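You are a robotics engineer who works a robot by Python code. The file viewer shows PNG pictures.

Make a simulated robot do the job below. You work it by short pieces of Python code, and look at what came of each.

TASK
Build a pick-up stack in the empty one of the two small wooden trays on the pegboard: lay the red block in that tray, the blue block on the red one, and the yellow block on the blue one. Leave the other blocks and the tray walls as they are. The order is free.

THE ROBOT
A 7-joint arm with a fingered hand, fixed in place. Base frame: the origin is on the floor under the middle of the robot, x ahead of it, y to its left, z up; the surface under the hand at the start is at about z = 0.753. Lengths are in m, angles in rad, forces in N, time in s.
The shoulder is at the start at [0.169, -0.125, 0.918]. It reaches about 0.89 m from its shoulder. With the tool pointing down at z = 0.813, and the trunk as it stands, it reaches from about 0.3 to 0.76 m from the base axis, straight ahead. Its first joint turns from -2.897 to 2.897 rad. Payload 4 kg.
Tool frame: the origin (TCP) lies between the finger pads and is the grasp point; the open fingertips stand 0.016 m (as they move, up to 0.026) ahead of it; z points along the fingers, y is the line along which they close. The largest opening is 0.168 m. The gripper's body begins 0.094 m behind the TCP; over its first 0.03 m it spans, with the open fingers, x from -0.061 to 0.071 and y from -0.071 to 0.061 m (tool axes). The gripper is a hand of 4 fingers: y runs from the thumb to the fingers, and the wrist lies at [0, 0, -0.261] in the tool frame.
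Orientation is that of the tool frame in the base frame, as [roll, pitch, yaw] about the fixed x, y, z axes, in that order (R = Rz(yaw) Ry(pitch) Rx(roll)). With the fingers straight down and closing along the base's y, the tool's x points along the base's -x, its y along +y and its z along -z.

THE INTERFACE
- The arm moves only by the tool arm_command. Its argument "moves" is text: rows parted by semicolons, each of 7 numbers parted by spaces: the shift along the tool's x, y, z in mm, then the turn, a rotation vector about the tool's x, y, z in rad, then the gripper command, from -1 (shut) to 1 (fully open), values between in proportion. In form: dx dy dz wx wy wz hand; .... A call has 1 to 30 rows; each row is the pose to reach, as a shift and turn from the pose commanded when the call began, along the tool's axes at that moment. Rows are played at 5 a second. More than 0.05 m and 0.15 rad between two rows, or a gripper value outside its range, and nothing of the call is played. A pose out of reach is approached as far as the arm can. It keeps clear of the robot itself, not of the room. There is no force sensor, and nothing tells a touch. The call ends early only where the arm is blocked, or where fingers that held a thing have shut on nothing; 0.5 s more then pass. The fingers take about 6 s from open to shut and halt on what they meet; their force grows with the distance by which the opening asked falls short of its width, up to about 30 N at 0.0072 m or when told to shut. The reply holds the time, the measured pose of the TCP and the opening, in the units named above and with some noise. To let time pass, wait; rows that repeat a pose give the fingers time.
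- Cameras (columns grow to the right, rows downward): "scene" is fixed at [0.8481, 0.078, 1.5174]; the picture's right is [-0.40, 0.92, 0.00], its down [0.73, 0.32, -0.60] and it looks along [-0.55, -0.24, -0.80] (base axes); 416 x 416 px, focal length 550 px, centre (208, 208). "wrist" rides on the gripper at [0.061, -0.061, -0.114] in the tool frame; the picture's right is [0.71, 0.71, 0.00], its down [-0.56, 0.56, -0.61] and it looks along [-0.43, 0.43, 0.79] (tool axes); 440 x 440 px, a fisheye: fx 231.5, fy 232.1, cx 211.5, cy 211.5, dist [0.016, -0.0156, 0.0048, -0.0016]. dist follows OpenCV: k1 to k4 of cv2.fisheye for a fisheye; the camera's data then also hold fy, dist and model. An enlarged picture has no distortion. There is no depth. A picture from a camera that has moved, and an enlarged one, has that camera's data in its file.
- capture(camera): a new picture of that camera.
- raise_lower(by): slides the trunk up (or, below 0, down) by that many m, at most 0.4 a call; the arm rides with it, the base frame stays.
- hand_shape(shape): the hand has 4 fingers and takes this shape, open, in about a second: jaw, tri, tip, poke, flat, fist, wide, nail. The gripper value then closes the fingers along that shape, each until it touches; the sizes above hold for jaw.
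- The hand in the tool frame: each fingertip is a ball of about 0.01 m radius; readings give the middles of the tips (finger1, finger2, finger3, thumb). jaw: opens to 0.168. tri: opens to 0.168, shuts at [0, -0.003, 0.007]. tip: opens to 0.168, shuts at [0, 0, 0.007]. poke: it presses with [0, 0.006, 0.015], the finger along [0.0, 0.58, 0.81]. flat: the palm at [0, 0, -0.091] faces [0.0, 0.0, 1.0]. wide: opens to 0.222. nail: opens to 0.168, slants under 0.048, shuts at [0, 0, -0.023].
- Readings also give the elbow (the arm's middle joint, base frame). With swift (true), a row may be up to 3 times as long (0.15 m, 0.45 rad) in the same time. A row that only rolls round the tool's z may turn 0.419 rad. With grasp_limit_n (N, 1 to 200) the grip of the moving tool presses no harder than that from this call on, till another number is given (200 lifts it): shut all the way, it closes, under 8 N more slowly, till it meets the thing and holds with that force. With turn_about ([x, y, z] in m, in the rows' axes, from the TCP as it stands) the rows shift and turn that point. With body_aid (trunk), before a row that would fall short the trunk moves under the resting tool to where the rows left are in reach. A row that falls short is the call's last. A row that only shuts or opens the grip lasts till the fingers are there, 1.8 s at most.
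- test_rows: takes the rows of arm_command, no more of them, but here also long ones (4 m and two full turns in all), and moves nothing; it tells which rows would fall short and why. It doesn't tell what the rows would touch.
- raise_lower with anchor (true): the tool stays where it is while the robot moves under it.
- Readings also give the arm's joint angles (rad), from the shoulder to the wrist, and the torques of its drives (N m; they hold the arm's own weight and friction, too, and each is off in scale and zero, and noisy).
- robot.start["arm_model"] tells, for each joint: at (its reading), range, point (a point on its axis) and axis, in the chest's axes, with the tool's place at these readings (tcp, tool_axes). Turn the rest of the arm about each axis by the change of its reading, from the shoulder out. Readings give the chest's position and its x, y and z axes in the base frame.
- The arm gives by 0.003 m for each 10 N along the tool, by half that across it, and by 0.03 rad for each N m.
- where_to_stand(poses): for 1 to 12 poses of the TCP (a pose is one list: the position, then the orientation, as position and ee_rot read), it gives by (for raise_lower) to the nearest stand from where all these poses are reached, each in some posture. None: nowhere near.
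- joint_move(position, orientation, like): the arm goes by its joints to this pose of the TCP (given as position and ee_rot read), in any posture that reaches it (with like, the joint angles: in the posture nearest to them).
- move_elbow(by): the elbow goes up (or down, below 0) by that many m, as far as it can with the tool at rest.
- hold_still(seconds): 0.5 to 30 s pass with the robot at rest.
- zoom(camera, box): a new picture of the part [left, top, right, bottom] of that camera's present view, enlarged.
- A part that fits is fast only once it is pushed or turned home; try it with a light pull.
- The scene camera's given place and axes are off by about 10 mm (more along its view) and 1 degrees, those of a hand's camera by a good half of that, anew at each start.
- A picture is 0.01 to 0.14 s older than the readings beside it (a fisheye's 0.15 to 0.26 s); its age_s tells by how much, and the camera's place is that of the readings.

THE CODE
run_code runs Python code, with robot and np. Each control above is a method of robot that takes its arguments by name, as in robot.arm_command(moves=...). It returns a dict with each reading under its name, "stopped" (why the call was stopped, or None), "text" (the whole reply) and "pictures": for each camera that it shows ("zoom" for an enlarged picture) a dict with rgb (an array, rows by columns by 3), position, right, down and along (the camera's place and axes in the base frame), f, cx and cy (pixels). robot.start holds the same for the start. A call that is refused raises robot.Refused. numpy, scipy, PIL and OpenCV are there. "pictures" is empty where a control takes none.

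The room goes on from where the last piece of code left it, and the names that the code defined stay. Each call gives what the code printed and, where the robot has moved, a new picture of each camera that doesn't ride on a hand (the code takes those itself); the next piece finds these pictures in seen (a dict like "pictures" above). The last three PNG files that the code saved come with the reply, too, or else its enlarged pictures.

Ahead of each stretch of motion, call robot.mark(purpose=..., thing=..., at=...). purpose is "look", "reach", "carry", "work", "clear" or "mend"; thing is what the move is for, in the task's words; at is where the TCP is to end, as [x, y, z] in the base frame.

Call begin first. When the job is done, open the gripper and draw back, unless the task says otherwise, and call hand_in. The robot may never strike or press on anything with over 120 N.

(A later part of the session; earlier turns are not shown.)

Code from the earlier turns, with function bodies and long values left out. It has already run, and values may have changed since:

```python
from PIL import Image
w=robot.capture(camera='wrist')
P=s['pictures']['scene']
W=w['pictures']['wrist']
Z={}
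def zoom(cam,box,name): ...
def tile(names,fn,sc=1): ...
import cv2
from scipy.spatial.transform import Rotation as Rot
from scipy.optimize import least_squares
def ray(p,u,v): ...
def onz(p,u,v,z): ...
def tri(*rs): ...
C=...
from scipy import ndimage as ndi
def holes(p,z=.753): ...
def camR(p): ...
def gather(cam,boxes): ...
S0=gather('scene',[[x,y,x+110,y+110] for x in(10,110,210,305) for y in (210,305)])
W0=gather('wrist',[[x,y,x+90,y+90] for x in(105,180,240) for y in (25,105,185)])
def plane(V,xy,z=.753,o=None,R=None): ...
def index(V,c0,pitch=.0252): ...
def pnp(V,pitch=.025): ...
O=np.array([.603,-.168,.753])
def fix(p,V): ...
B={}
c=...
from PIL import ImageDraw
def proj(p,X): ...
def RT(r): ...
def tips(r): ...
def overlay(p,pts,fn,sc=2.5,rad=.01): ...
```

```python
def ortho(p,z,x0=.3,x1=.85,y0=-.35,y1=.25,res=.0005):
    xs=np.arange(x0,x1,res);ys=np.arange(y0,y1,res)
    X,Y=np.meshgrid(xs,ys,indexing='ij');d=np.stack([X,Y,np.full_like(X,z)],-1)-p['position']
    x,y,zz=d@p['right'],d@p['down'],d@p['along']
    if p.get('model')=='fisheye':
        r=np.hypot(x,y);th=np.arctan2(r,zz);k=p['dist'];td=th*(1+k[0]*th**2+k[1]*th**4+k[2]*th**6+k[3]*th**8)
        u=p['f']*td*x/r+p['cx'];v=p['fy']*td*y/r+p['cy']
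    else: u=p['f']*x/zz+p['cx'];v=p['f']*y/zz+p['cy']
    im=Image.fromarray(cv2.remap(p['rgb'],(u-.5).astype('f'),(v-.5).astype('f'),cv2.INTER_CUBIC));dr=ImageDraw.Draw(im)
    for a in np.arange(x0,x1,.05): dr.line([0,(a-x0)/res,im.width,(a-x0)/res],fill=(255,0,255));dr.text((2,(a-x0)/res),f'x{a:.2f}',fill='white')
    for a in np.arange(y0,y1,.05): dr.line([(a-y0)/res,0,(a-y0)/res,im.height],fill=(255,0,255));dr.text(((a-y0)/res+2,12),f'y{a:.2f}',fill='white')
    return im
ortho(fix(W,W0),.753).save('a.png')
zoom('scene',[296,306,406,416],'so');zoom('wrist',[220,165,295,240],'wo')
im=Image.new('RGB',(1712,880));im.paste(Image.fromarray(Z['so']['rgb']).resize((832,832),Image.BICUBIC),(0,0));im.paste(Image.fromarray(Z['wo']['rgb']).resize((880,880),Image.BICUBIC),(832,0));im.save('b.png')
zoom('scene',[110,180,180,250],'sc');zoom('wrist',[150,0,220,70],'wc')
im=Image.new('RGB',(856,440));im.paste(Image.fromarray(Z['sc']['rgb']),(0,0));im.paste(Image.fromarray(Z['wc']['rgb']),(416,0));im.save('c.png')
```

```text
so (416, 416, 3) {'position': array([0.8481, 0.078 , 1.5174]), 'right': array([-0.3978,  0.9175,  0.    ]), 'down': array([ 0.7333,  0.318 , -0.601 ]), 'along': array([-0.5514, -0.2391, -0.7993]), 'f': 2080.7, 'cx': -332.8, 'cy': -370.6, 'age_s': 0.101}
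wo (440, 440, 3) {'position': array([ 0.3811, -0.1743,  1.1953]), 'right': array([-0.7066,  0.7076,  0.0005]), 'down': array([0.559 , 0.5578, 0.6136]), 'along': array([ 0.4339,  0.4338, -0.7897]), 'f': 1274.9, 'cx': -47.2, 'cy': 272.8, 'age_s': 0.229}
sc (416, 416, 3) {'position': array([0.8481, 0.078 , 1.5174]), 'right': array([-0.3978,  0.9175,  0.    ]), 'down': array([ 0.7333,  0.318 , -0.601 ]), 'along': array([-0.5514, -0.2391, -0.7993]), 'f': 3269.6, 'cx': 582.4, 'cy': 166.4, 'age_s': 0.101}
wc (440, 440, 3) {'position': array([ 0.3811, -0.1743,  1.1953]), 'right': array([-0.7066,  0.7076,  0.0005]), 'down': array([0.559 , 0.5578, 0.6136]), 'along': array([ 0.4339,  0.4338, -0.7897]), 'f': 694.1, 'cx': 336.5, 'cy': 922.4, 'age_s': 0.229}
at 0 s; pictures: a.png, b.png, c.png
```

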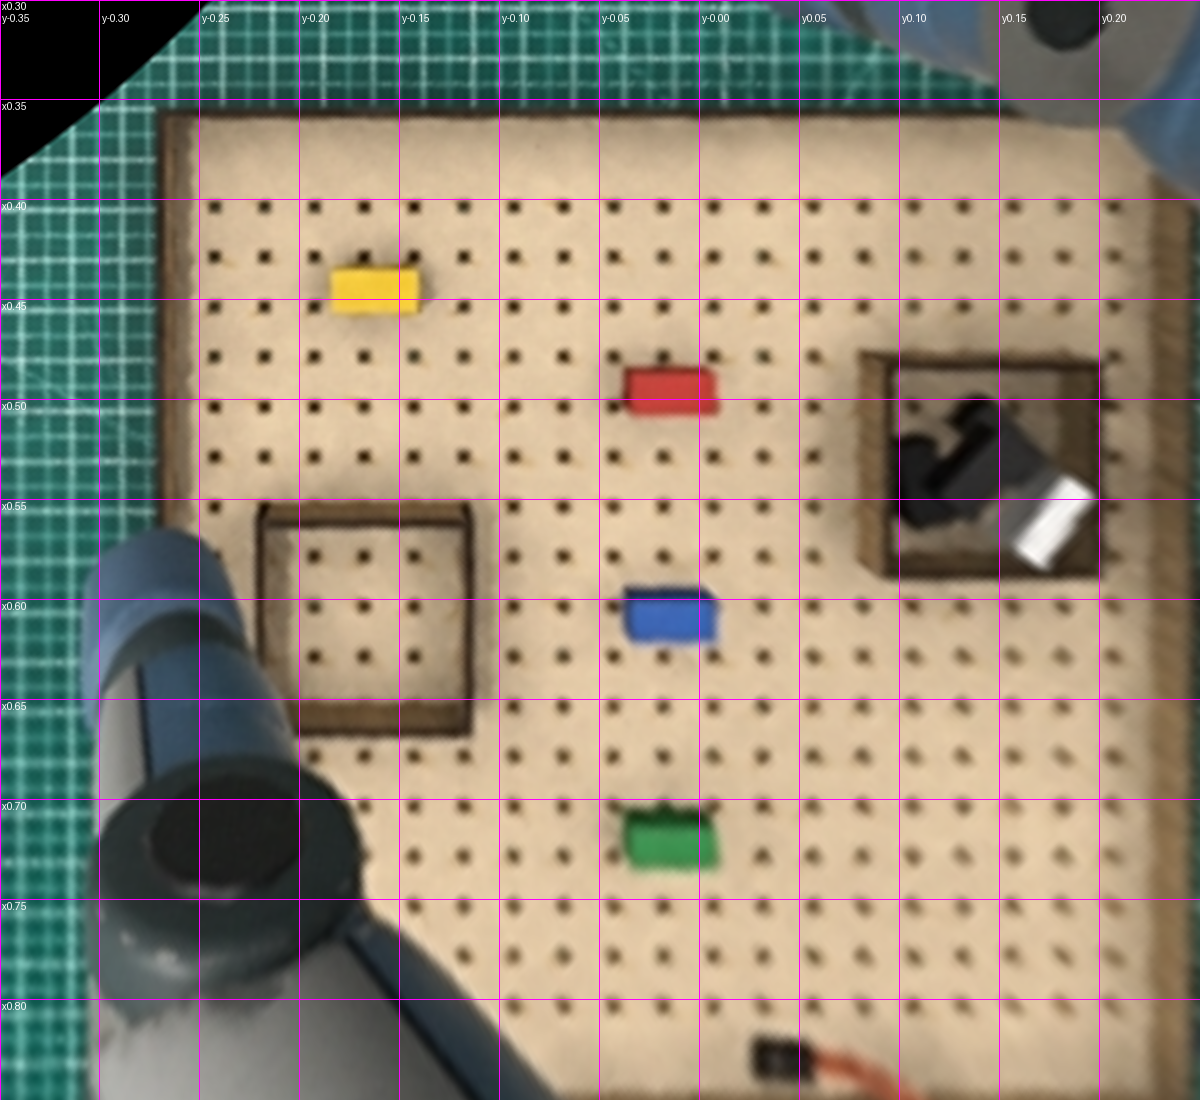

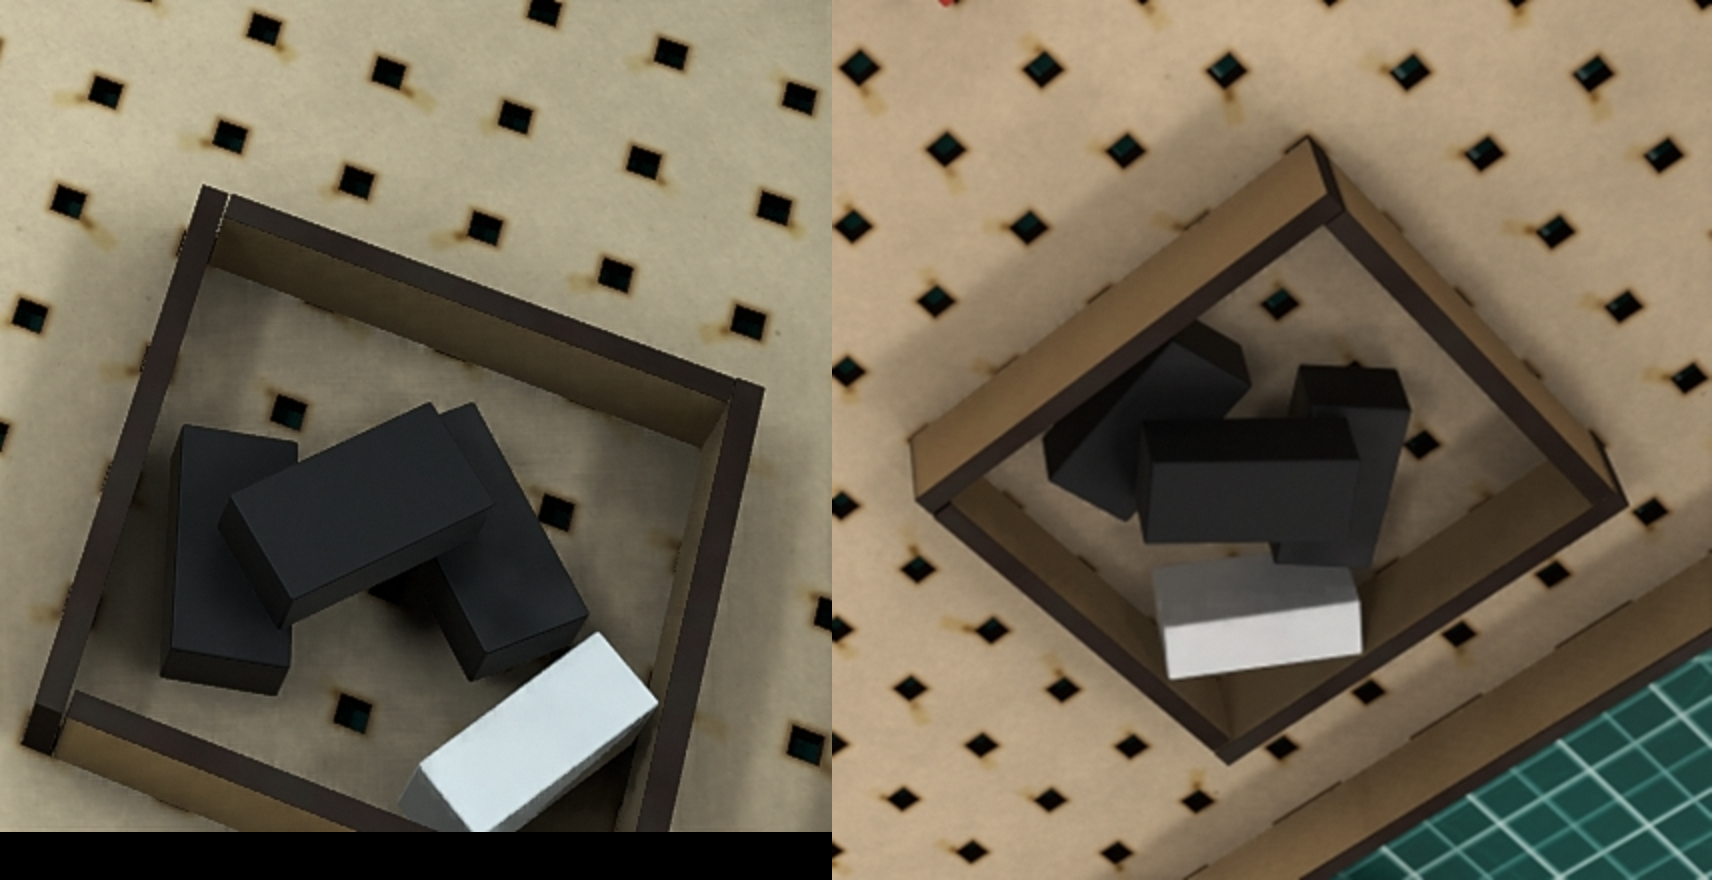

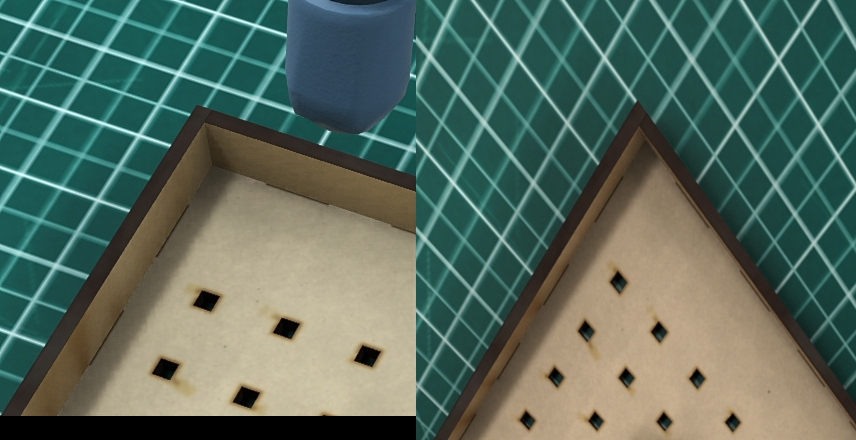

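```python
print('rim',tri(ray(fix(Z['sc'],S0),197,105),ray(fix(Z['wc'],W0),638-416,101)))
for a,b in [((231,496),(1153,462)),((431,403),(1357,458)),((494,503),(1352,540)),((291,600),(1148,543)),((204,185),(918,500)),((764,388),(1628,505))]:
    print(tri(ray(fix(Z['so'],S0),a[0]/2,a[1]/2),ray(fix(Z['wo'],W0),(b[0]-832)/2,b[1]/2)))
zoom('scene',[150,162,190,202],'f1');zoom('scene',[110,85,150,125],'f2');zoom('scene',[265,128,305,168],'f3');tile(['f1','f2','f3'],'a.png')
```

```text
rim (array([ 0.3545, -0.2681,  0.7733]), [np.float64(7.044398919397099e-05), np.float64(7.044398919392992e-05)])
(array([0.5357, 0.1003, 0.783 ]), [np.float64(8.776974286554255e-05), np.float64(8.776974286556876e-05)])
(array([0.5058, 0.1284, 0.783 ]), [np.float64(0.0003935269319205744), np.float64(0.00039352693192041464)])
(array([0.5192, 0.1436, 0.7835]), [np.float64(0.00043816496435588123), np.float64(0.0004381649643557782)])
(array([0.5496, 0.1152, 0.7833]), [np.float64(0.00035226946651953746), np.float64(0.0003522694665196201)])
(array([0.5327, 0.0578, 0.8532]), [np.float64(0.026310646158259825), np.float64(0.026310646158259923)])
(array([0.4757, 0.184 , 0.7741]), [np.float64(0.00015922749302952198), np.float64(0.00015922749302962414)])
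f1 (416, 416, 3) {'position': array([0.8481, 0.078 , 1.5174]), 'right': array([-0.3978,  0.9175,  0.    ]), 'down': array([ 0.7333,  0.318 , -0.601 ]), 'along': array([-0.5514, -0.2391, -0.7993]), 'f': 5721.8, 'cx': 603.2, 'cy': 478.4, 'age_s': 0.101}
f2 (416, 416, 3) {'position': array([0.8481, 0.078 , 1.5174]), 'right': array([-0.3978,  0.9175,  0.    ]), 'down': array([ 0.7333,  0.318 , -0.601 ]), 'along': array([-0.5514, -0.2391, -0.7993]), 'f': 5721.8, 'cx': 1019.2, 'cy': 1279.2, 'age_s': 0.101}
f3 (416, 416, 3) {'position': array([0.8481, 0.078 , 1.5174]), 'right': array([-0.3978,  0.9175,  0.    ]), 'down': array([ 0.7333,  0.318 , -0.601 ]), 'along': array([-0.5514, -0.2391, -0.7993]), 'f': 5721.8, 'cx': -592.8, 'cy': 832.0, 'age_s': 0.101}
at 0 s; pictures: a.png
```

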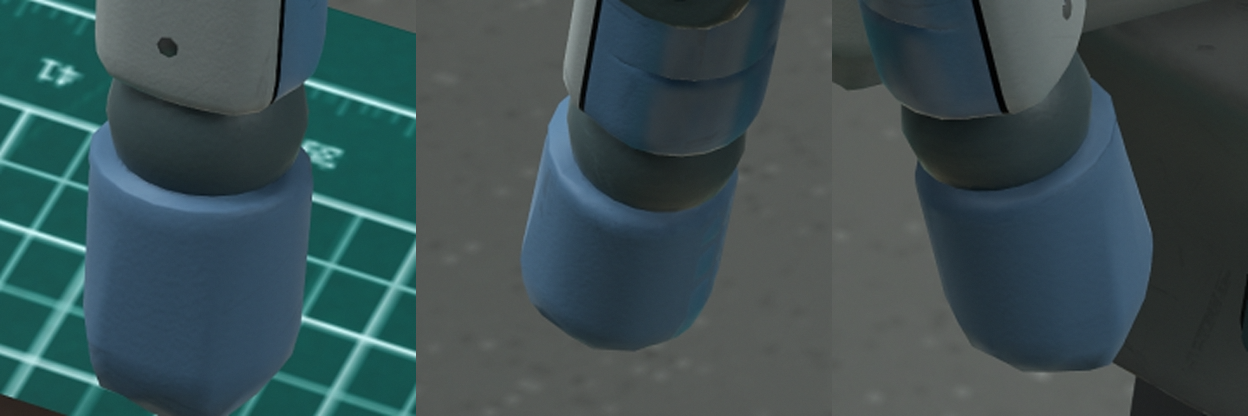

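```python
def state(n=8):
    rs=[robot.capture(camera='wrist') for _ in range(n)]
    r=dict(rs[-1]); 
    if 'position' not in r: return None
    r['position']=np.mean([q['position'] for q in rs],0)
    r['sd']=np.std([q['position'] for q in rs],0)
    r['ee_rot']=Rot.from_euler('xyz',[q['ee_rot'] for q in rs]).mean().as_euler('xyz')
    r['fingertips']=np.mean([q['fingertips'] for q in rs],0)
    return r
print(w.keys()); print(w['text'])
st0=state()
if st0: print(st0['position'],st0['sd'],st0['ee_rot'])
robot.mark(purpose='reach',thing='red block',at=[.493,-.018,.777])
r=robot.hand_shape(shape='tip');print(r['text'])
```

```text
dict_keys(['stopped', 'text', 'taken', 'pictures'])
taken
clock: 0.9
position: [0.4417, -0.1148, 1.082]
ee_rot: [3.141, 0.0, -3.141]
finger_gap: 0.168
shape: tip
fingertips: [[0.1211, -0.0001, -0.01], [0.0008, 0.0933, 0.0071], [-0.1206, -0.0005, -0.0098], [0.0, -0.093, 0.0065]]
joint angles: [0.853, -0.892, -0.155, 1.571, -0.002, 1.726, -1.531]
joint torques: [0.12, 0.38, -6.52, -6.35, 0.05, 0.09, -0.03]
elbow: [0.1636, -0.1268, 1.2635]
trunk travel left (down, up): [-0.482, 0.108]
chest position: [0.0009, 0.0002, 0.9982]
chest axes: [[1.0, 0.0001, 0.0], [-0.0001, 1.0, 0.0], [0.0, 0.0, 1.0]]
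at 1 s; pictures: scene
```

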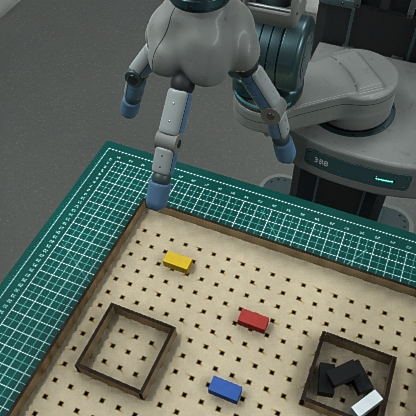

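```python
cmd=dict(p=np.array([.4417,-.1149,1.082]),R=Rot.from_euler('xyz',[np.pi,0,np.pi]).as_matrix(),g=.168)
RG=cmd['R']@Rot.from_rotvec([0,0,np.pi/2]).as_matrix()
def gv(g): return float(np.clip(g/.168*2-1,-1,1))
def play(poses,**kw):
    rows=[]
    for p,R,g in poses:
        d=cmd['R'].T@(np.array(p)-cmd['p'])*1000; wv=Rot.from_matrix(cmd['R'].T@R).as_rotvec()
        rows.append(' '.join(f'{x:.2f}' for x in d)+' '+' '.join(f'{x:.5f}' for x in wv)+f' {gv(g):.4f}')
    r=robot.arm_command(moves='; '.join(rows),**kw)
    cmd.update(p=np.array(poses[-1][0],float),R=poses[-1][1],g=poses[-1][2])
    print('stopped:',r['stopped'],'| cmd',cmd['p']);print(r['text'])
    return r
def ss(t): t=np.clip(t,0,1);return t*t*(3-2*t)
def slerp(Ra,Rb,s): return Ra@Rot.from_rotvec(Rot.from_matrix(Ra.T@Rb).as_rotvec()*s).as_matrix()
def bez(Ps,s):
    Ps=[np.array(p,float) for p in Ps]
    while len(Ps)>1: Ps=[a*(1-s)+b*s for a,b in zip(Ps,Ps[1:])]
    return Ps[0]
p0=cmd['p'].copy();p1=np.array([.4927,-.018,.835]);n=22
poses=[(bez([p0,p1+[0,0,.10],p1],ss(i/n)),slerp(cmd['R'],RG,ss(i/n)),max(.040,.168-.128*i/18)) for i in range(1,n+1)]
robot.mark(purpose='reach',thing='red block',at=[.493,-.018,.777])
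r1=play(poses)
W1p=robot.capture(camera='wrist')['pictures']['wrist']
overlay(W1p,list(tips(r1))+[B['r']],'a.png')
```

```text
stopped: None | cmd [ 0.4927 -0.018   0.835 ]
clock: 5.8
position: [0.4919, -0.018, 0.8353]
ee_rot: [-3.14, 0.002, 1.569]
finger_gap: 0.0391
shape: tip
fingertips: [[0.1243, -0.0007, -0.0133], [0.0002, 0.0288, 0.0073], [-0.1246, -0.0002, -0.0128], [0.0003, -0.0293, 0.0075]]
joint angles: [0.525, -0.75, 0.082, 2.206, 0.002, 0.857, 0.227]
joint torques: [0.0, 0.3, -8.81, -5.82, 0.02, 0.1, -0.08]
elbow: [0.2591, -0.0689, 1.2529]
joints allow a turn about the tool's z of: [2.967, -3.316]
trunk travel left (down, up): [-0.482, 0.108]
chest position: [0.001, 0.0003, 0.9982]
chest axes: [[1.0, 0.0, -0.0001], [0.0, 1.0, -0.0001], [0.0001, 0.0001, 1.0]]
at 6 s; pictures: scene, a.png
```

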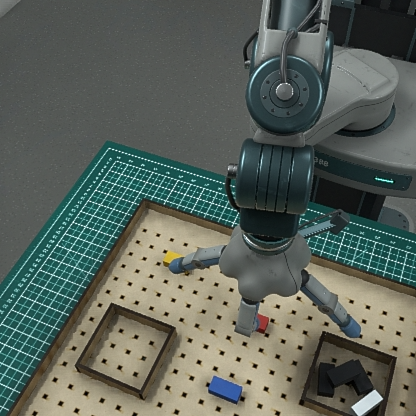

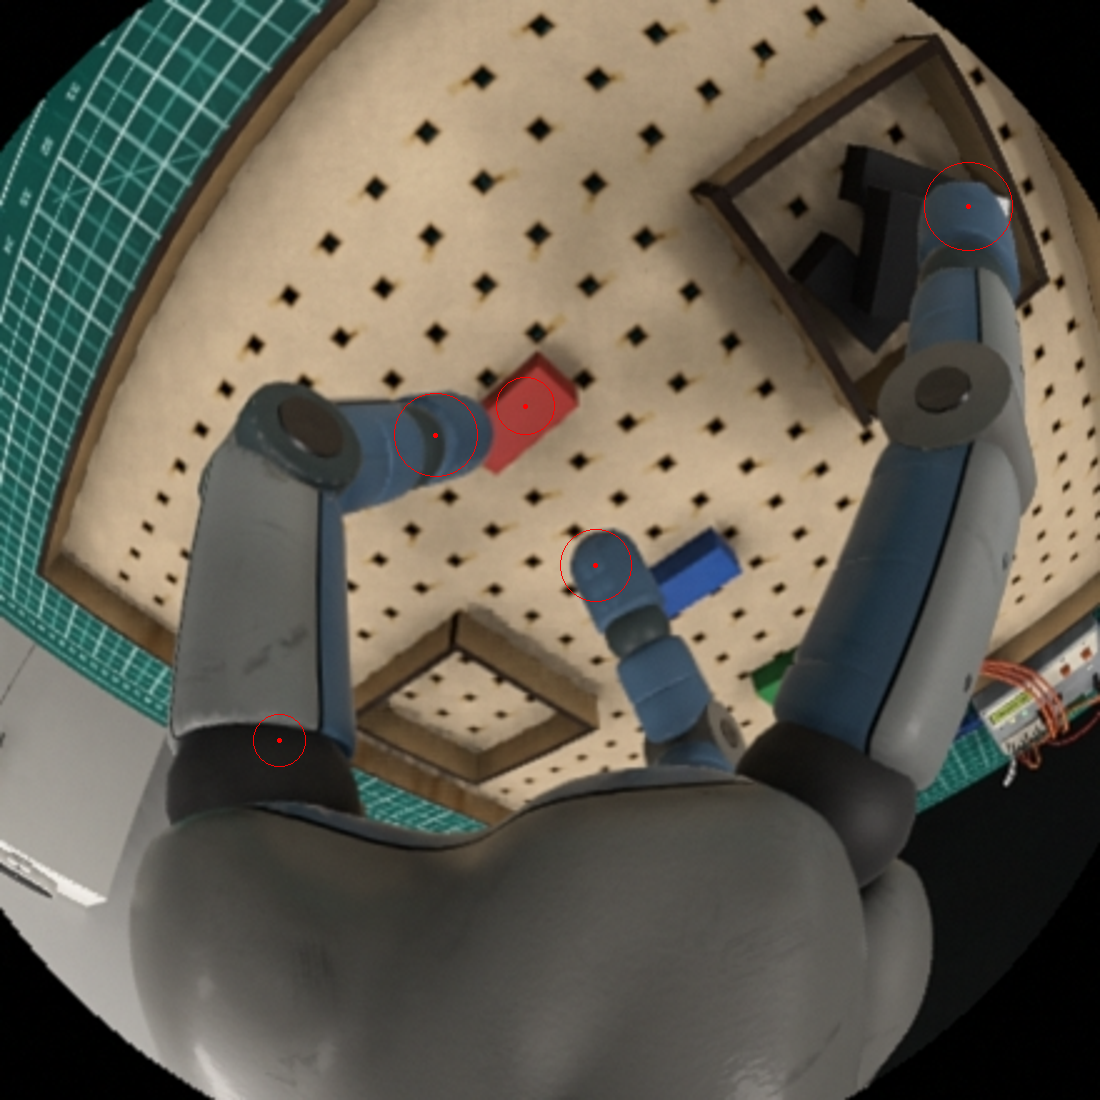

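```python
def index2(V):
    X=plane(V,V['pts'],O[2])[:,:2];G=(X-O[:2])/PITCH
    near=np.linalg.norm(X-V['o'][:2],axis=1)<.14
    off=np.angle(np.exp(2j*np.pi*G[near]).mean(0))/2/np.pi;print('lattice offset',off*PITCH)
    G=G-off;ij=np.round(G);sel=near&(np.linalg.norm(G-ij,axis=1)<.25)
    for _ in range(4):
        H,_=cv2.findHomography(X[sel],ij[sel],0);G=cv2.perspectiveTransform(X[None],H)[0];ij=np.round(G);sel=np.linalg.norm(G-ij,axis=1)<.04
    print('resid',np.abs(G-ij)[sel].std(0),sel.sum(),len(sel));V['ij']=ij[sel];V['xy']=V['pts'][sel,:2]
PITCH=.025
WB=[[140,10,240,110],[210,10,310,110],[90,70,190,170],[170,80,270,180],[240,110,340,210],[140,170,240,270]]
W1=gather('wrist',WB);index2(W1);pnp(W1)
print(W1['ob'],W1['o'],np.degrees(Rot.from_matrix(W1['Rb']@W1['R'].T).as_rotvec()))
W0['r']=robot.start;W1['r']=r1
views=[W0,W1]
def calib():
    def res(x):
        O_=x[:3];Rb=Rot.from_rotvec([0,0,x[3]]).as_matrix();s=x[4];t=x[5:8];dR=Rot.from_rotvec(x[8:11]).as_matrix();out=[]
        for V in views:
            Rt=RT(V['r'])
            out+=list((O_+s*Rb@V['ob']-(V['o']+Rt@t))/.0005)
            out+=list(Rot.from_matrix((Rb@V['Rb'])@(V['R']@dR).T).as_rotvec()/.002)
        out+=list(t/.005)+list(x[8:11]/.01)+list((O_+s*Rb@S0['ob']-S0['o'])/.012)+[(O_[2]-.753)/.004]
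        return np.array(out)
    f=least_squares(res,np.r_[O,0,1,np.zeros(6)]);print('x',f.x);print('sd',np.sqrt(np.diag(np.linalg.inv(f.jac.T@f.jac))));print('res',f.fun.round(1));return f.x
X=calib()
zoom('scene',[215,280,285,350],'s1');zoom('wrist',[80,120,320,360],'w1');tile(['s1'],'a.png',2);tile(['w1'],'b.png',2.5)
```

```text
lattice offset [ 0.0026 -0.0069]
resid [0.0011 0.0009] 68 68
[-0.1741  0.221   0.1953] [0.4319 0.0451 0.9486] [-0.3355 -0.0496  0.5251]
x [ 0.6001 -0.1744  0.7541 -0.008   1.0006  0.003  -0.0043 -0.001  -0.0062 -0.002  -0.0026]
sd [0.001  0.001  0.0031 0.0092 0.0028 0.001  0.0014 0.0031 0.0014 0.0057 0.0072]
res [ 0.  -0.1  0.1  0.7 -0.5 -0.1 -0.   0.1 -0.1  0.4  0.6  0.2  0.6 -0.9 -0.2 -0.6 -0.2 -0.3 -0.1 -0.8 -1.3  0.3]
s1 (416, 416, 3) {'position': array([0.8481, 0.078 , 1.5174]), 'right': array([-0.3978,  0.9175,  0.    ]), 'down': array([ 0.7333,  0.318 , -0.601 ]), 'along': array([-0.5514, -0.2391, -0.7993]), 'f': 3269.6, 'cx': -41.6, 'cy': -427.9, 'age_s': 0.099}
w1 (440, 440, 3) {'position': array([0.4319, 0.0451, 0.9486]), 'right': array([ 0.7087,  0.7055, -0.0024]), 'down': array([ 0.557 , -0.5574,  0.6157]), 'along': array([ 0.4331, -0.4377, -0.788 ]), 'f': 324.9, 'cx': 246.2, 'cy': 157.3, 'age_s': 0.227}
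at 6 s; pictures: a.png, b.png
```

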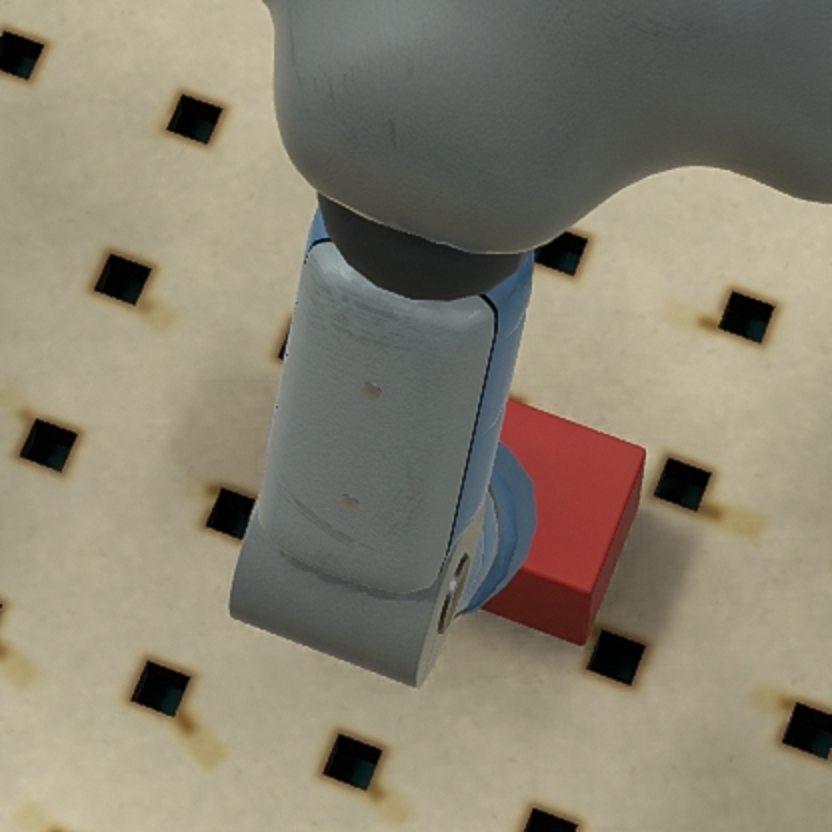

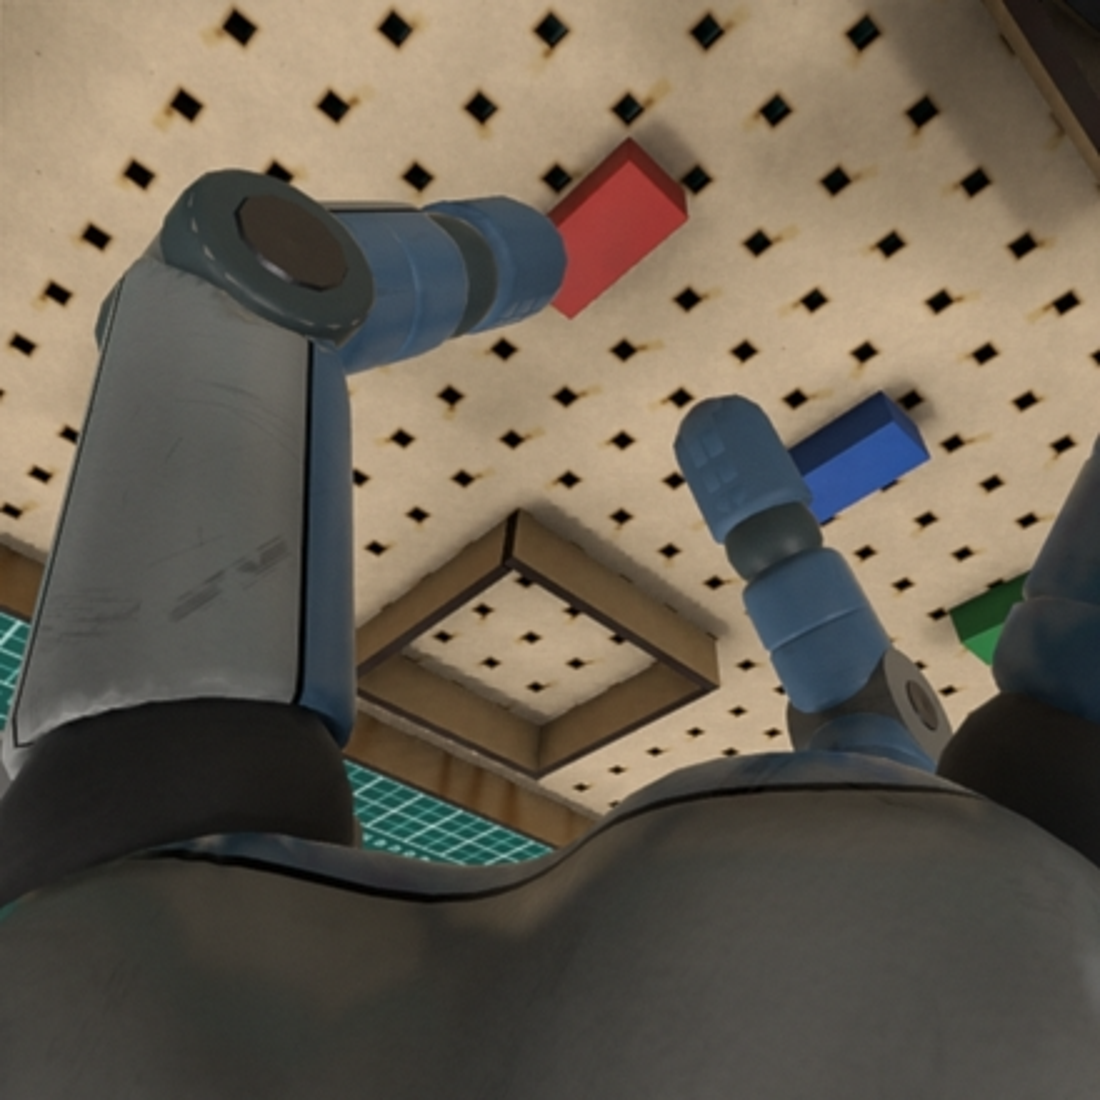

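```python
Oold=np.array([.603,-.168,.753])
Bb={k:v-Oold for k,v in B.items()}
def calib(yawsd=.004):
    def res(x):
        O_=x[:3];Rb=Rot.from_rotvec([0,0,x[3]]).as_matrix();s=x[4];t=x[5:8];dR=Rot.from_rotvec(x[8:11]).as_matrix();out=[]
        for V in views:
            Rt=RT(V['r'])
            out+=list((O_+s*Rb@V['ob']-(V['o']+Rt@t))/.0005)
            out+=list(Rot.from_matrix((Rb@V['Rb'])@(V['R']@dR).T).as_rotvec()/.002)
        out+=list(t/.005)+list(x[8:11]/.01)+list((O_+s*Rb@S0['ob']-S0['o'])/.015)+[(O_[2]-.753)/.002,x[3]/yawsd]
        return np.array(out)
    f=least_squares(res,np.r_[O,0,1,np.zeros(6)]);print('x',f.x);print('res',f.fun.round(1));return f.x
X=calib();O=X[:3].copy()
def b2w(p): return O+Rot.from_rotvec([0,0,X[3]]).apply(p)
def fix(p,V):
    q=dict(p);q['position']=b2w(V['ob']);q['right'],q['down'],q['along']=(Rot.from_rotvec([0,0,X[3]]).as_matrix()@V['Rb']).T;return q
print({k:b2w(v) for k,v in Bb.items()})
def totool(r,x): return RT(r).T@(x-np.array(r['position']))
x,e=tri(ray(fix(Z['s1'],S0),453/2,593/2),ray(fix(Z['w1'],W1),922/2.5,705/2.5));print('knuckle',totool(r1,x),e)
def onx(p,u,v,r,xx=0):
    o,d=ray(p,u,v);o=totool(r,o);d=RT(r).T@d;return o+d*(xx-o[0])/d[0]
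for uv in[(773,540),(722,440),(712,397),(450,272),(565,262)]: print(uv,onx(fix(Z['w1'],W1),uv[0]/2.5,uv[1]/2.5,r1))
print('thumb knuckle',onx(fix(Z['w1'],W1),293/2.5,241/2.5,r1,totool(r1,x)[0]))
overlay(fix(Z['sf'],S0),tips(robot.start),'a.png')
overlay(fix(Z['w1'],W1),tips(r1),'b.png')
zoom('scene',[315,290,385,360],'s2');zoom('scene',[150,225,220,295],'s3')
overlay(fix(Z['s2'],S0),tips(r1),'t1.png',1.5);overlay(fix(Z['s3'],S0),tips(r1),'t2.png',1.5)
im=np.concatenate([np.array(Image.open(f)) for f in('t2.png','t1.png')],1)
import os;os.remove('t1.png');os.remove('t2.png');Image.fromarray(im).save('c.png')
```

```text
x [ 0.6006 -0.1738  0.7533 -0.0013  1.0005  0.0024 -0.0052 -0.0001 -0.0063  0.002  -0.0078]
res [ 0.  -0.1  0.1  0.7 -0.5 -0.1 -0.   0.1 -0.1  0.4  0.6  0.2  0.5 -1.  -0.  -0.6  0.2 -0.8 -0.2 -0.5 -1.1  0.1 -0.3]
{'y': array([ 0.4405, -0.1684,  0.7681]), 'r': array([ 0.4906, -0.0238,  0.7682]), 'b': array([ 0.6004, -0.0238,  0.7681])}
knuckle [ 0.0123  0.0631 -0.0366] [np.float64(0.00010775196039460498), np.float64(0.00010775196039455867)]
(773, 540) [ 0.      0.0453 -0.003 ]
(722, 440) [0.     0.0325 0.0169]
(712, 397) [0.     0.031  0.0304]
(450, 272) [ 0.     -0.0377  0.0009]
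(565, 262) [ 0.     -0.0148  0.0336]
thumb knuckle [ 0.0123 -0.0607 -0.0362]
s2 (416, 416, 3) {'position': array([0.8481, 0.078 , 1.5174]), 'right': array([-0.3978,  0.9175,  0.    ]), 'down': array([ 0.7333,  0.318 , -0.601 ]), 'along': array([-0.5514, -0.2391, -0.7993]), 'f': 3269.6, 'cx': -635.9, 'cy': -487.3, 'age_s': 0.099}
s3 (416, 416, 3) {'position': array([0.8481, 0.078 , 1.5174]), 'right': array([-0.3978,  0.9175,  0.    ]), 'down': array([ 0.7333,  0.318 , -0.601 ]), 'along': array([-0.5514, -0.2391, -0.7993]), 'f': 3269.6, 'cx': 344.7, 'cy': -101.0, 'age_s': 0.099}
at 6 s; pictures: a.png, b.png, c.png
```

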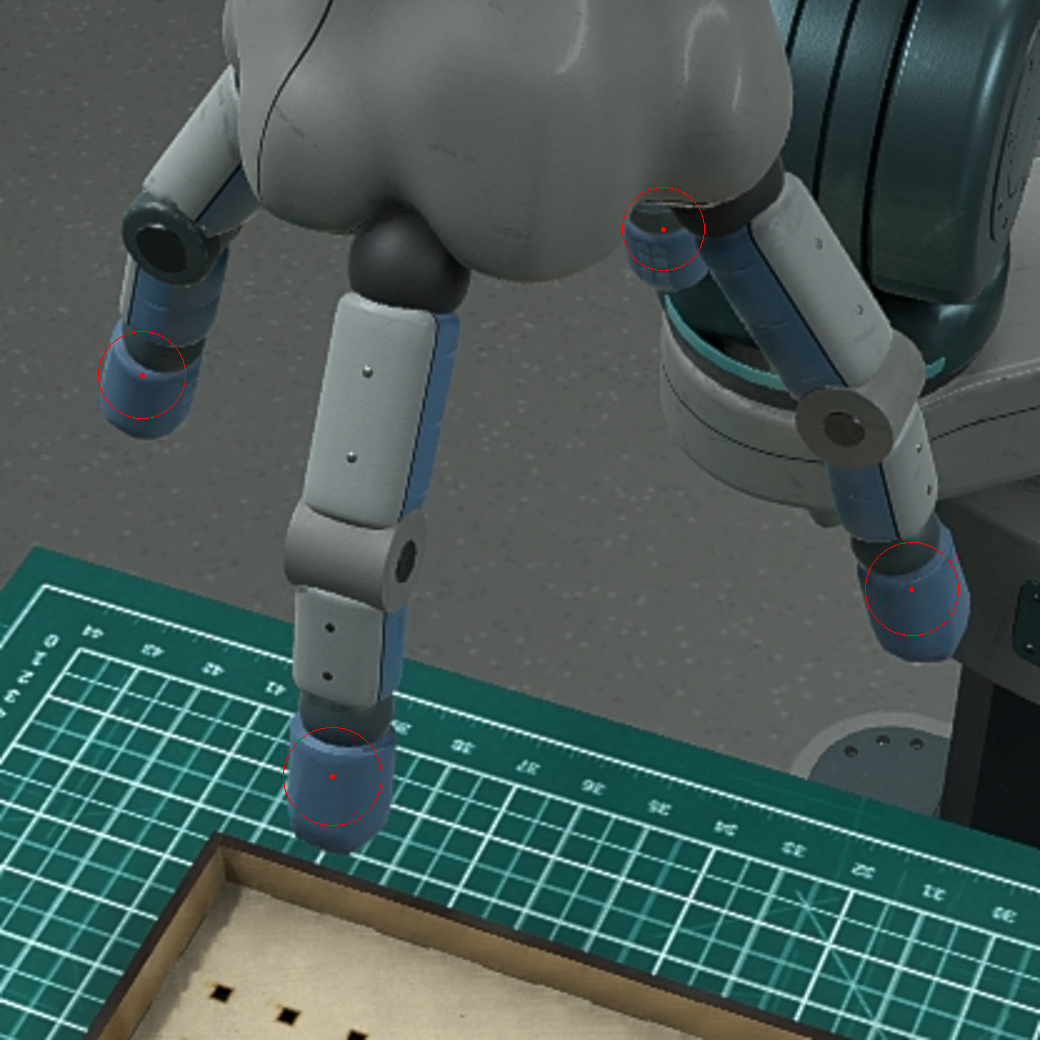

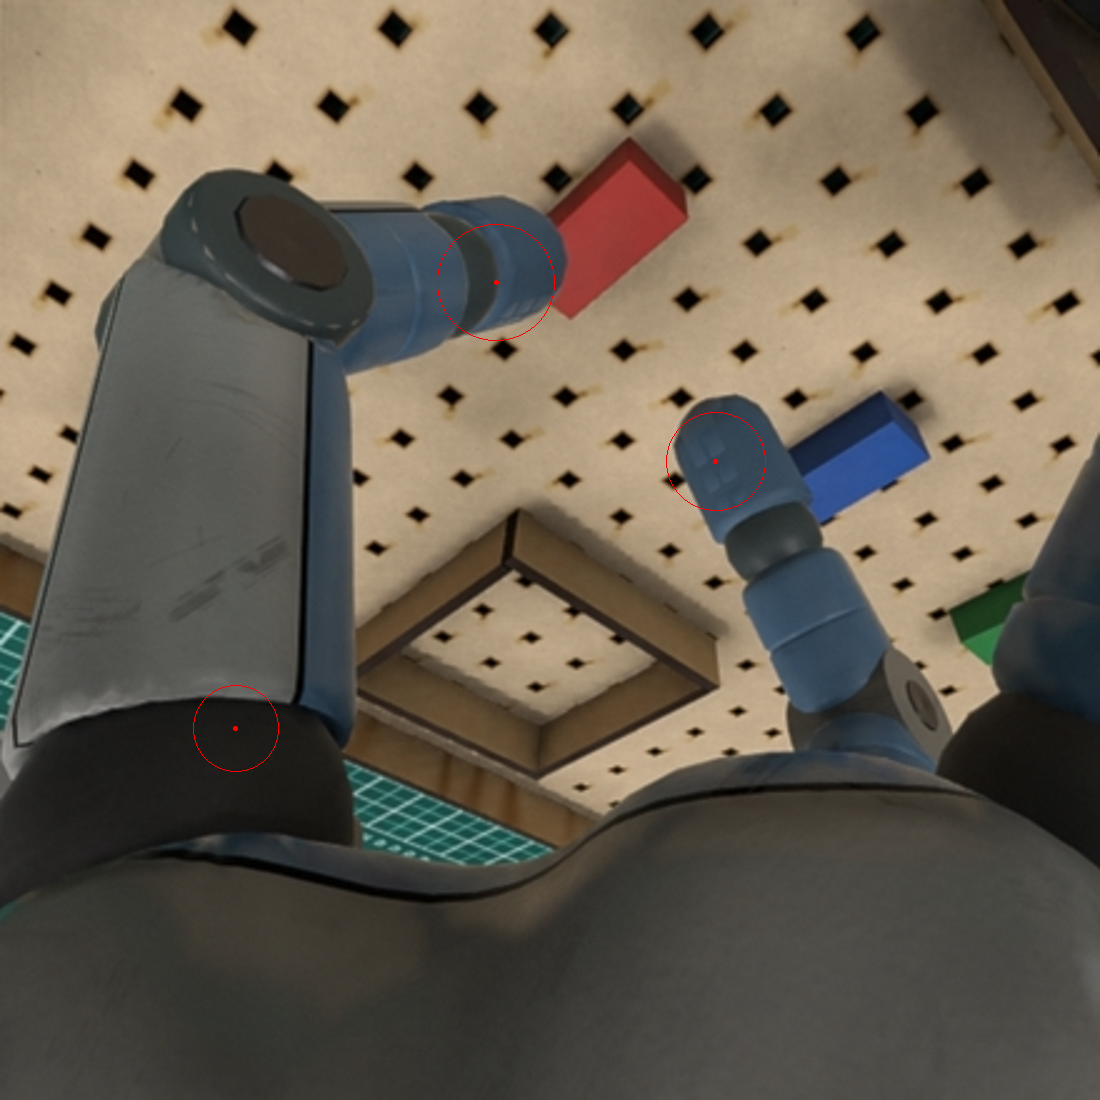

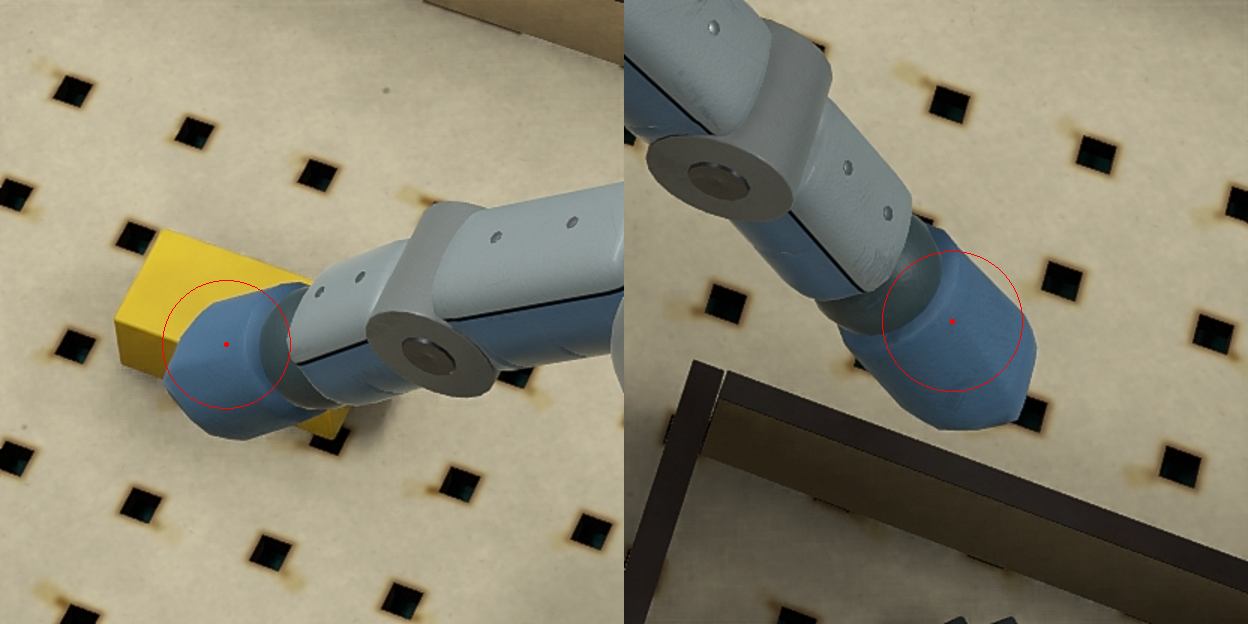

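```python
def onax(p,u,v,r,ax,val):
    o,d=ray(p,u,v);o=totool(r,o);d=RT(r).T@d;return o+d*(val-o[ax])/d[ax]
r0=robot.start
sf=fix(Z['sf'],S0);wf=fix(W,W0)
print('open f2',onax(sf,843/2.5,427/2.5,r0,0,-.0123),'thumb',onax(sf,161/2.5,249/2.5,r0,0,-.0123),'f3',onax(sf,406/2.5,561/2.5,r0,1,.0123))
print('wrist open thumb',onax(wf,217/2.5,390/2.5,r0,0,.0123),'f1',onax(wf,865/2.5,400/2.5,r0,1,-.0123))
print('spare f3',onax(fix(Z['s3'],S0),428/1.5,356/1.5,r1,1,.0123),'f1',onax(fix(Z['s2'],S0),(718-624)/1.5,180/1.5,r1,1,.0123))
print('wrist spare f1',onax(fix(W1p,W1),943/2.5,388/2.5,r1,1,-.0123))
zoom('wrist',[215,200,305,290],'w2');zoom('wrist',[345,55,425,135],'w3');zoom('wrist',[130,135,210,215],'w4')
for n,f in(('w2','a.png'),('w3','b.png'),('w4','c.png')):
    overlay(fix(Z[n],W1),list(tips(r1))+list(tips(r1)-[0,0,.007]),f,2)
```

```text
open f2 [-0.0123  0.0784 -0.0459] thumb [-0.0123 -0.0741 -0.0451] f3 [-0.0764  0.0123 -0.0442]
wrist open thumb [ 0.0123 -0.0743 -0.0466] f1 [ 0.075  -0.0123 -0.0488]
spare f3 [-0.0833  0.0123 -0.0534] f1 [ 0.0873  0.0123 -0.053 ]
wrist spare f1 [ 0.0865 -0.0123 -0.0554]
w2 (440, 440, 3) {'position': array([0.4319, 0.0451, 0.9486]), 'right': array([ 0.7087,  0.7055, -0.0024]), 'down': array([ 0.557 , -0.5574,  0.6157]), 'along': array([ 0.4331, -0.4377, -0.788 ]), 'f': 1025.9, 'cx': -15.7, 'cy': 55.9, 'age_s': 0.227}
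w3 (440, 440, 3) {'position': array([0.4319, 0.0451, 0.9486]), 'right': array([ 0.7087,  0.7055, -0.0024]), 'down': array([ 0.557 , -0.5574,  0.6157]), 'along': array([ 0.4331, -0.4377, -0.788 ]), 'f': 250.2, 'cx': -96.9, 'cy': 536.5, 'age_s': 0.227}
w4 (440, 440, 3) {'position': array([0.4319, 0.0451, 0.9486]), 'right': array([ 0.7087,  0.7055, -0.0024]), 'down': array([ 0.557 , -0.5574,  0.6157]), 'along': array([ 0.4331, -0.4377, -0.788 ]), 'f': 1175.9, 'cx': 447.7, 'cy': 420.4, 'age_s': 0.227}
at 6 s; pictures: a.png, b.png, c.png
```

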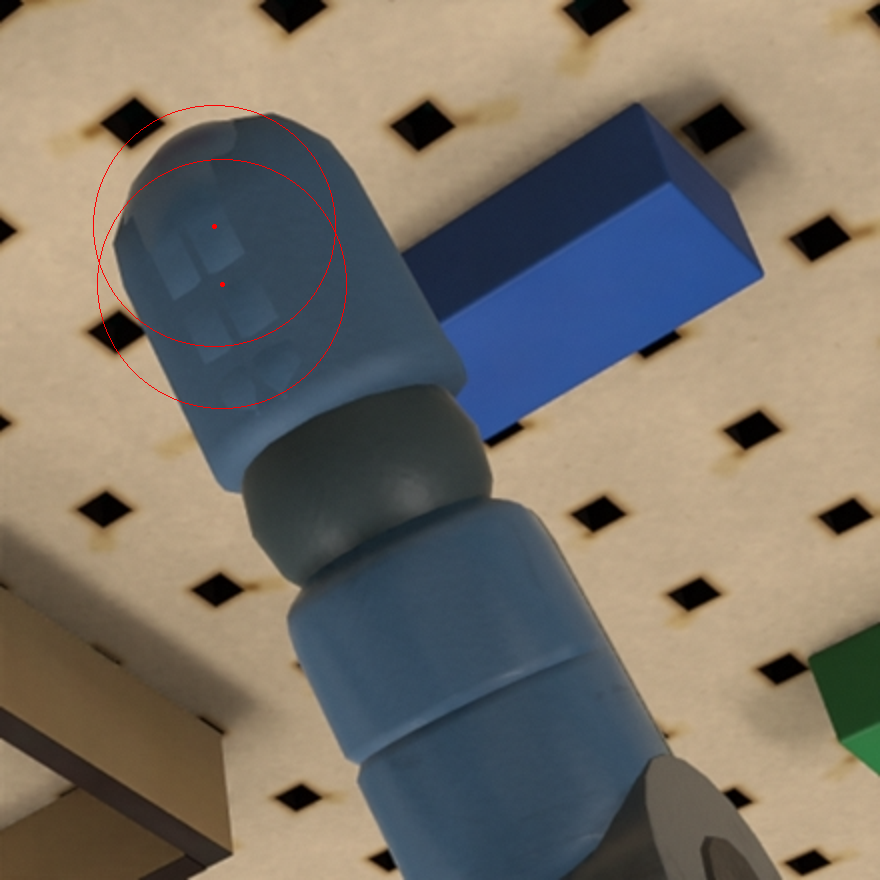

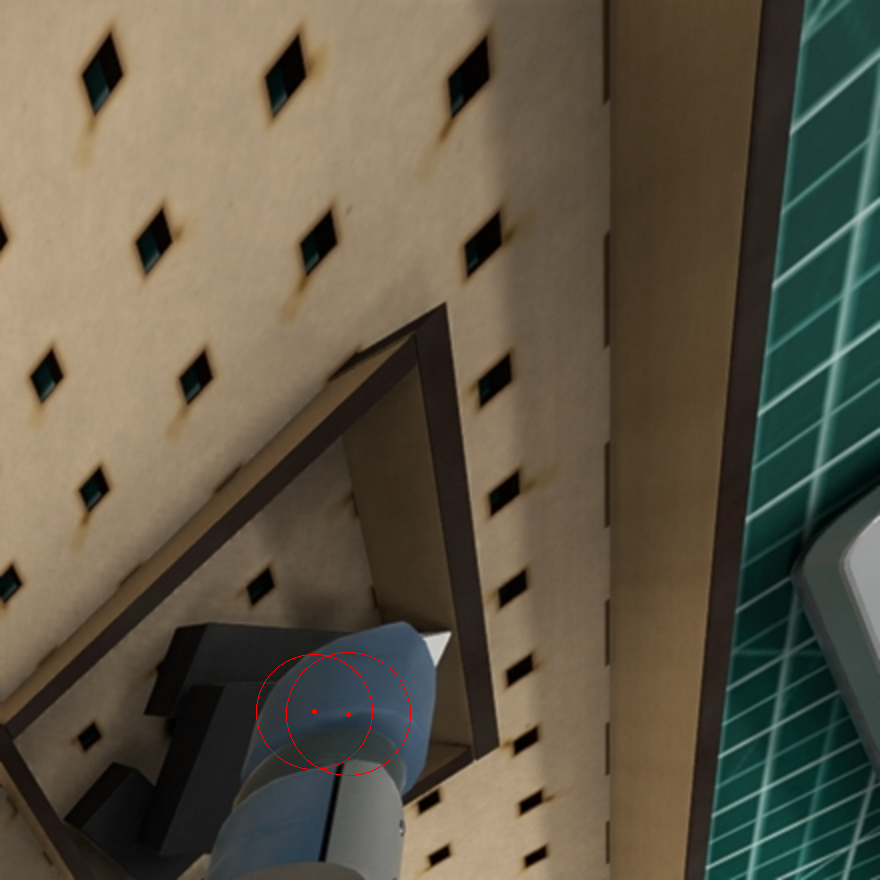

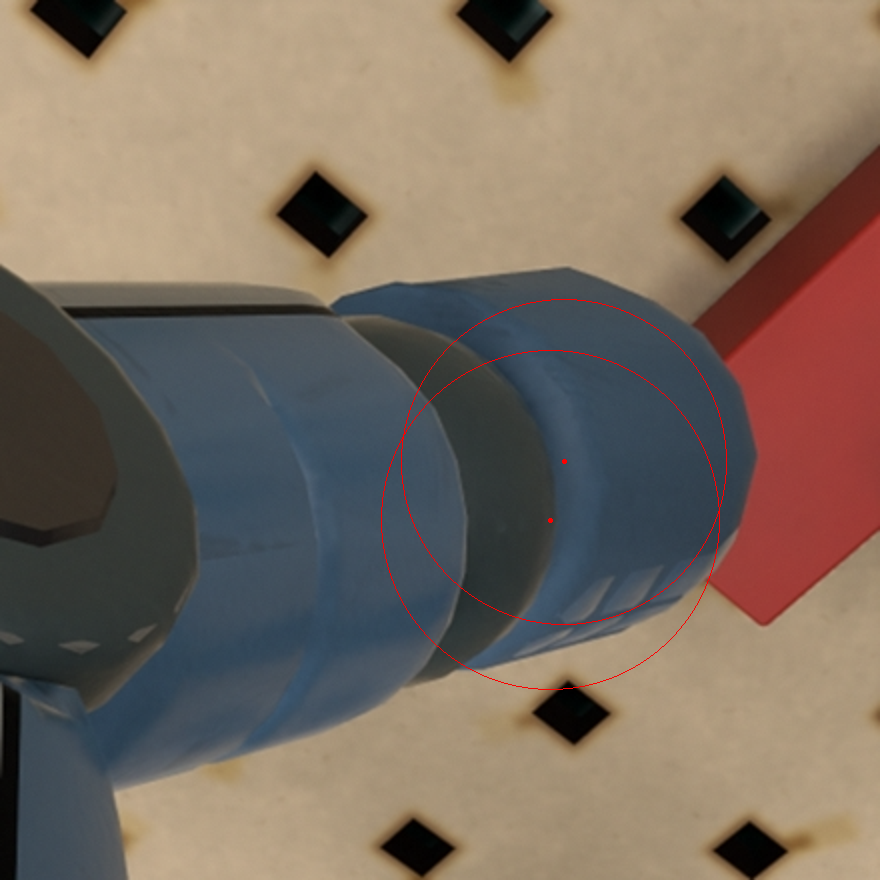

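```python
def direc(p,a,b,sc,r,ax,val):
    A=onax(p,a[0]/sc,a[1]/sc,r,ax,val);Bp=onax(p,b[0]/sc,b[1]/sc,r,ax,val);d=Bp-A
    print(A,Bp,'len',np.linalg.norm(d).round(4),'ang',np.degrees(np.arctan2(d[1-ax],d[2])).round(1))
s2=fix(Z['s2'],S0);s3=fix(Z['s3'],S0)
direc(s2,(791-624,213),(866-624,290),1.5,r1,1,.011)
direc(s2,(848-624,168),(888-624,213),1.5,r1,1,0.001)
direc(s3,(367,343),(298,363),1.5,r1,1,.011)
direc(s3,(360,277),(319,292),1.5,r1,1,0.001)
print('pinch')
direc(fix(Z['w4'],W1),(65,312),(333,310),2,r1,0,.010)
direc(fix(Z['w2'],W1),(450,650),(225,205),2,r1,0,0)
print('open f3 screws');direc(sf,(330,627),(328,676),2.5,r0,1,0.002)
print('open f2 screws');direc(sf,(919,447),(929,489),2.5,r0,0,0.0)
print('open f2 seam');direc(sf,(882,466),(899,538),2.5,r0,0,-0.01)
print('open thumb seam');direc(sf,(138,270),(133,318),2.5,r0,0,-0.01)
zoom('scene',[235,40,345,150],'sw');tile(['sw'],'a.png',2)
zoom('scene',[165,190,365,390],'sh');tile(['sh'],'b.png',2.5)
zoom('wrist',[205,40,229,64],'wh');tile(['wh'],'c.png',1.5)
```

```text
[ 0.0979  0.011  -0.0487] [ 0.1109  0.011  -0.0351] len 0.0188 ang 43.5
[ 0.1034  0.001  -0.0481] [ 0.1105  0.001  -0.0399] len 0.0109 ang 40.9
[-0.0939  0.011  -0.0486] [-0.1058  0.011  -0.0357] len 0.0176 ang -42.8
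[-0.0994  0.001  -0.0489] [-0.1066  0.001  -0.0405] len 0.0111 ang -40.5
pinch
[ 0.01   -0.059  -0.0232] [ 0.01   -0.0489 -0.0079] len 0.0184 ang 33.5
[ 0.      0.0528 -0.0152] [0.     0.0311 0.019 ] len 0.0405 ang -32.3
open f3 screws
[-0.0903  0.002  -0.0355] [-0.0933  0.002  -0.0245] len 0.0114 ang -15.1
open f2 screws
[ 0.      0.0913 -0.0343] [ 0.      0.0944 -0.0236] len 0.0111 ang 16.5
open f2 seam
[-0.01    0.0865 -0.0362] [-0.01    0.0917 -0.0178] len 0.0191 ang 15.8
open thumb seam
[-0.01   -0.0823 -0.0352] [-0.01   -0.0858 -0.0207] len 0.0149 ang -13.5
sw (416, 416, 3) {'position': array([0.8481, 0.078 , 1.5174]), 'right': array([-0.3978,  0.9175,  0.    ]), 'down': array([ 0.7333,  0.318 , -0.601 ]), 'along': array([-0.5514, -0.2391, -0.7993]), 'f': 2080.7, 'cx': -102.1, 'cy': 635.3, 'age_s': 0.099}
sh (416, 416, 3) {'position': array([0.8481, 0.078 , 1.5174]), 'right': array([-0.3978,  0.9175,  0.    ]), 'down': array([ 0.7333,  0.318 , -0.601 ]), 'along': array([-0.5514, -0.2391, -0.7993]), 'f': 1144.4, 'cx': 89.4, 'cy': 37.4, 'age_s': 0.099}
wh (440, 440, 3) {'position': array([0.4319, 0.0451, 0.9486]), 'right': array([ 0.7087,  0.7055, -0.0024]), 'down': array([ 0.557 , -0.5574,  0.6157]), 'along': array([ 0.4331, -0.4377, -0.788 ]), 'f': 1641.4, 'cx': 172.1, 'cy': 1566.4, 'age_s': 0.227}
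at 6 s; pictures: a.png, b.png, c.png
```

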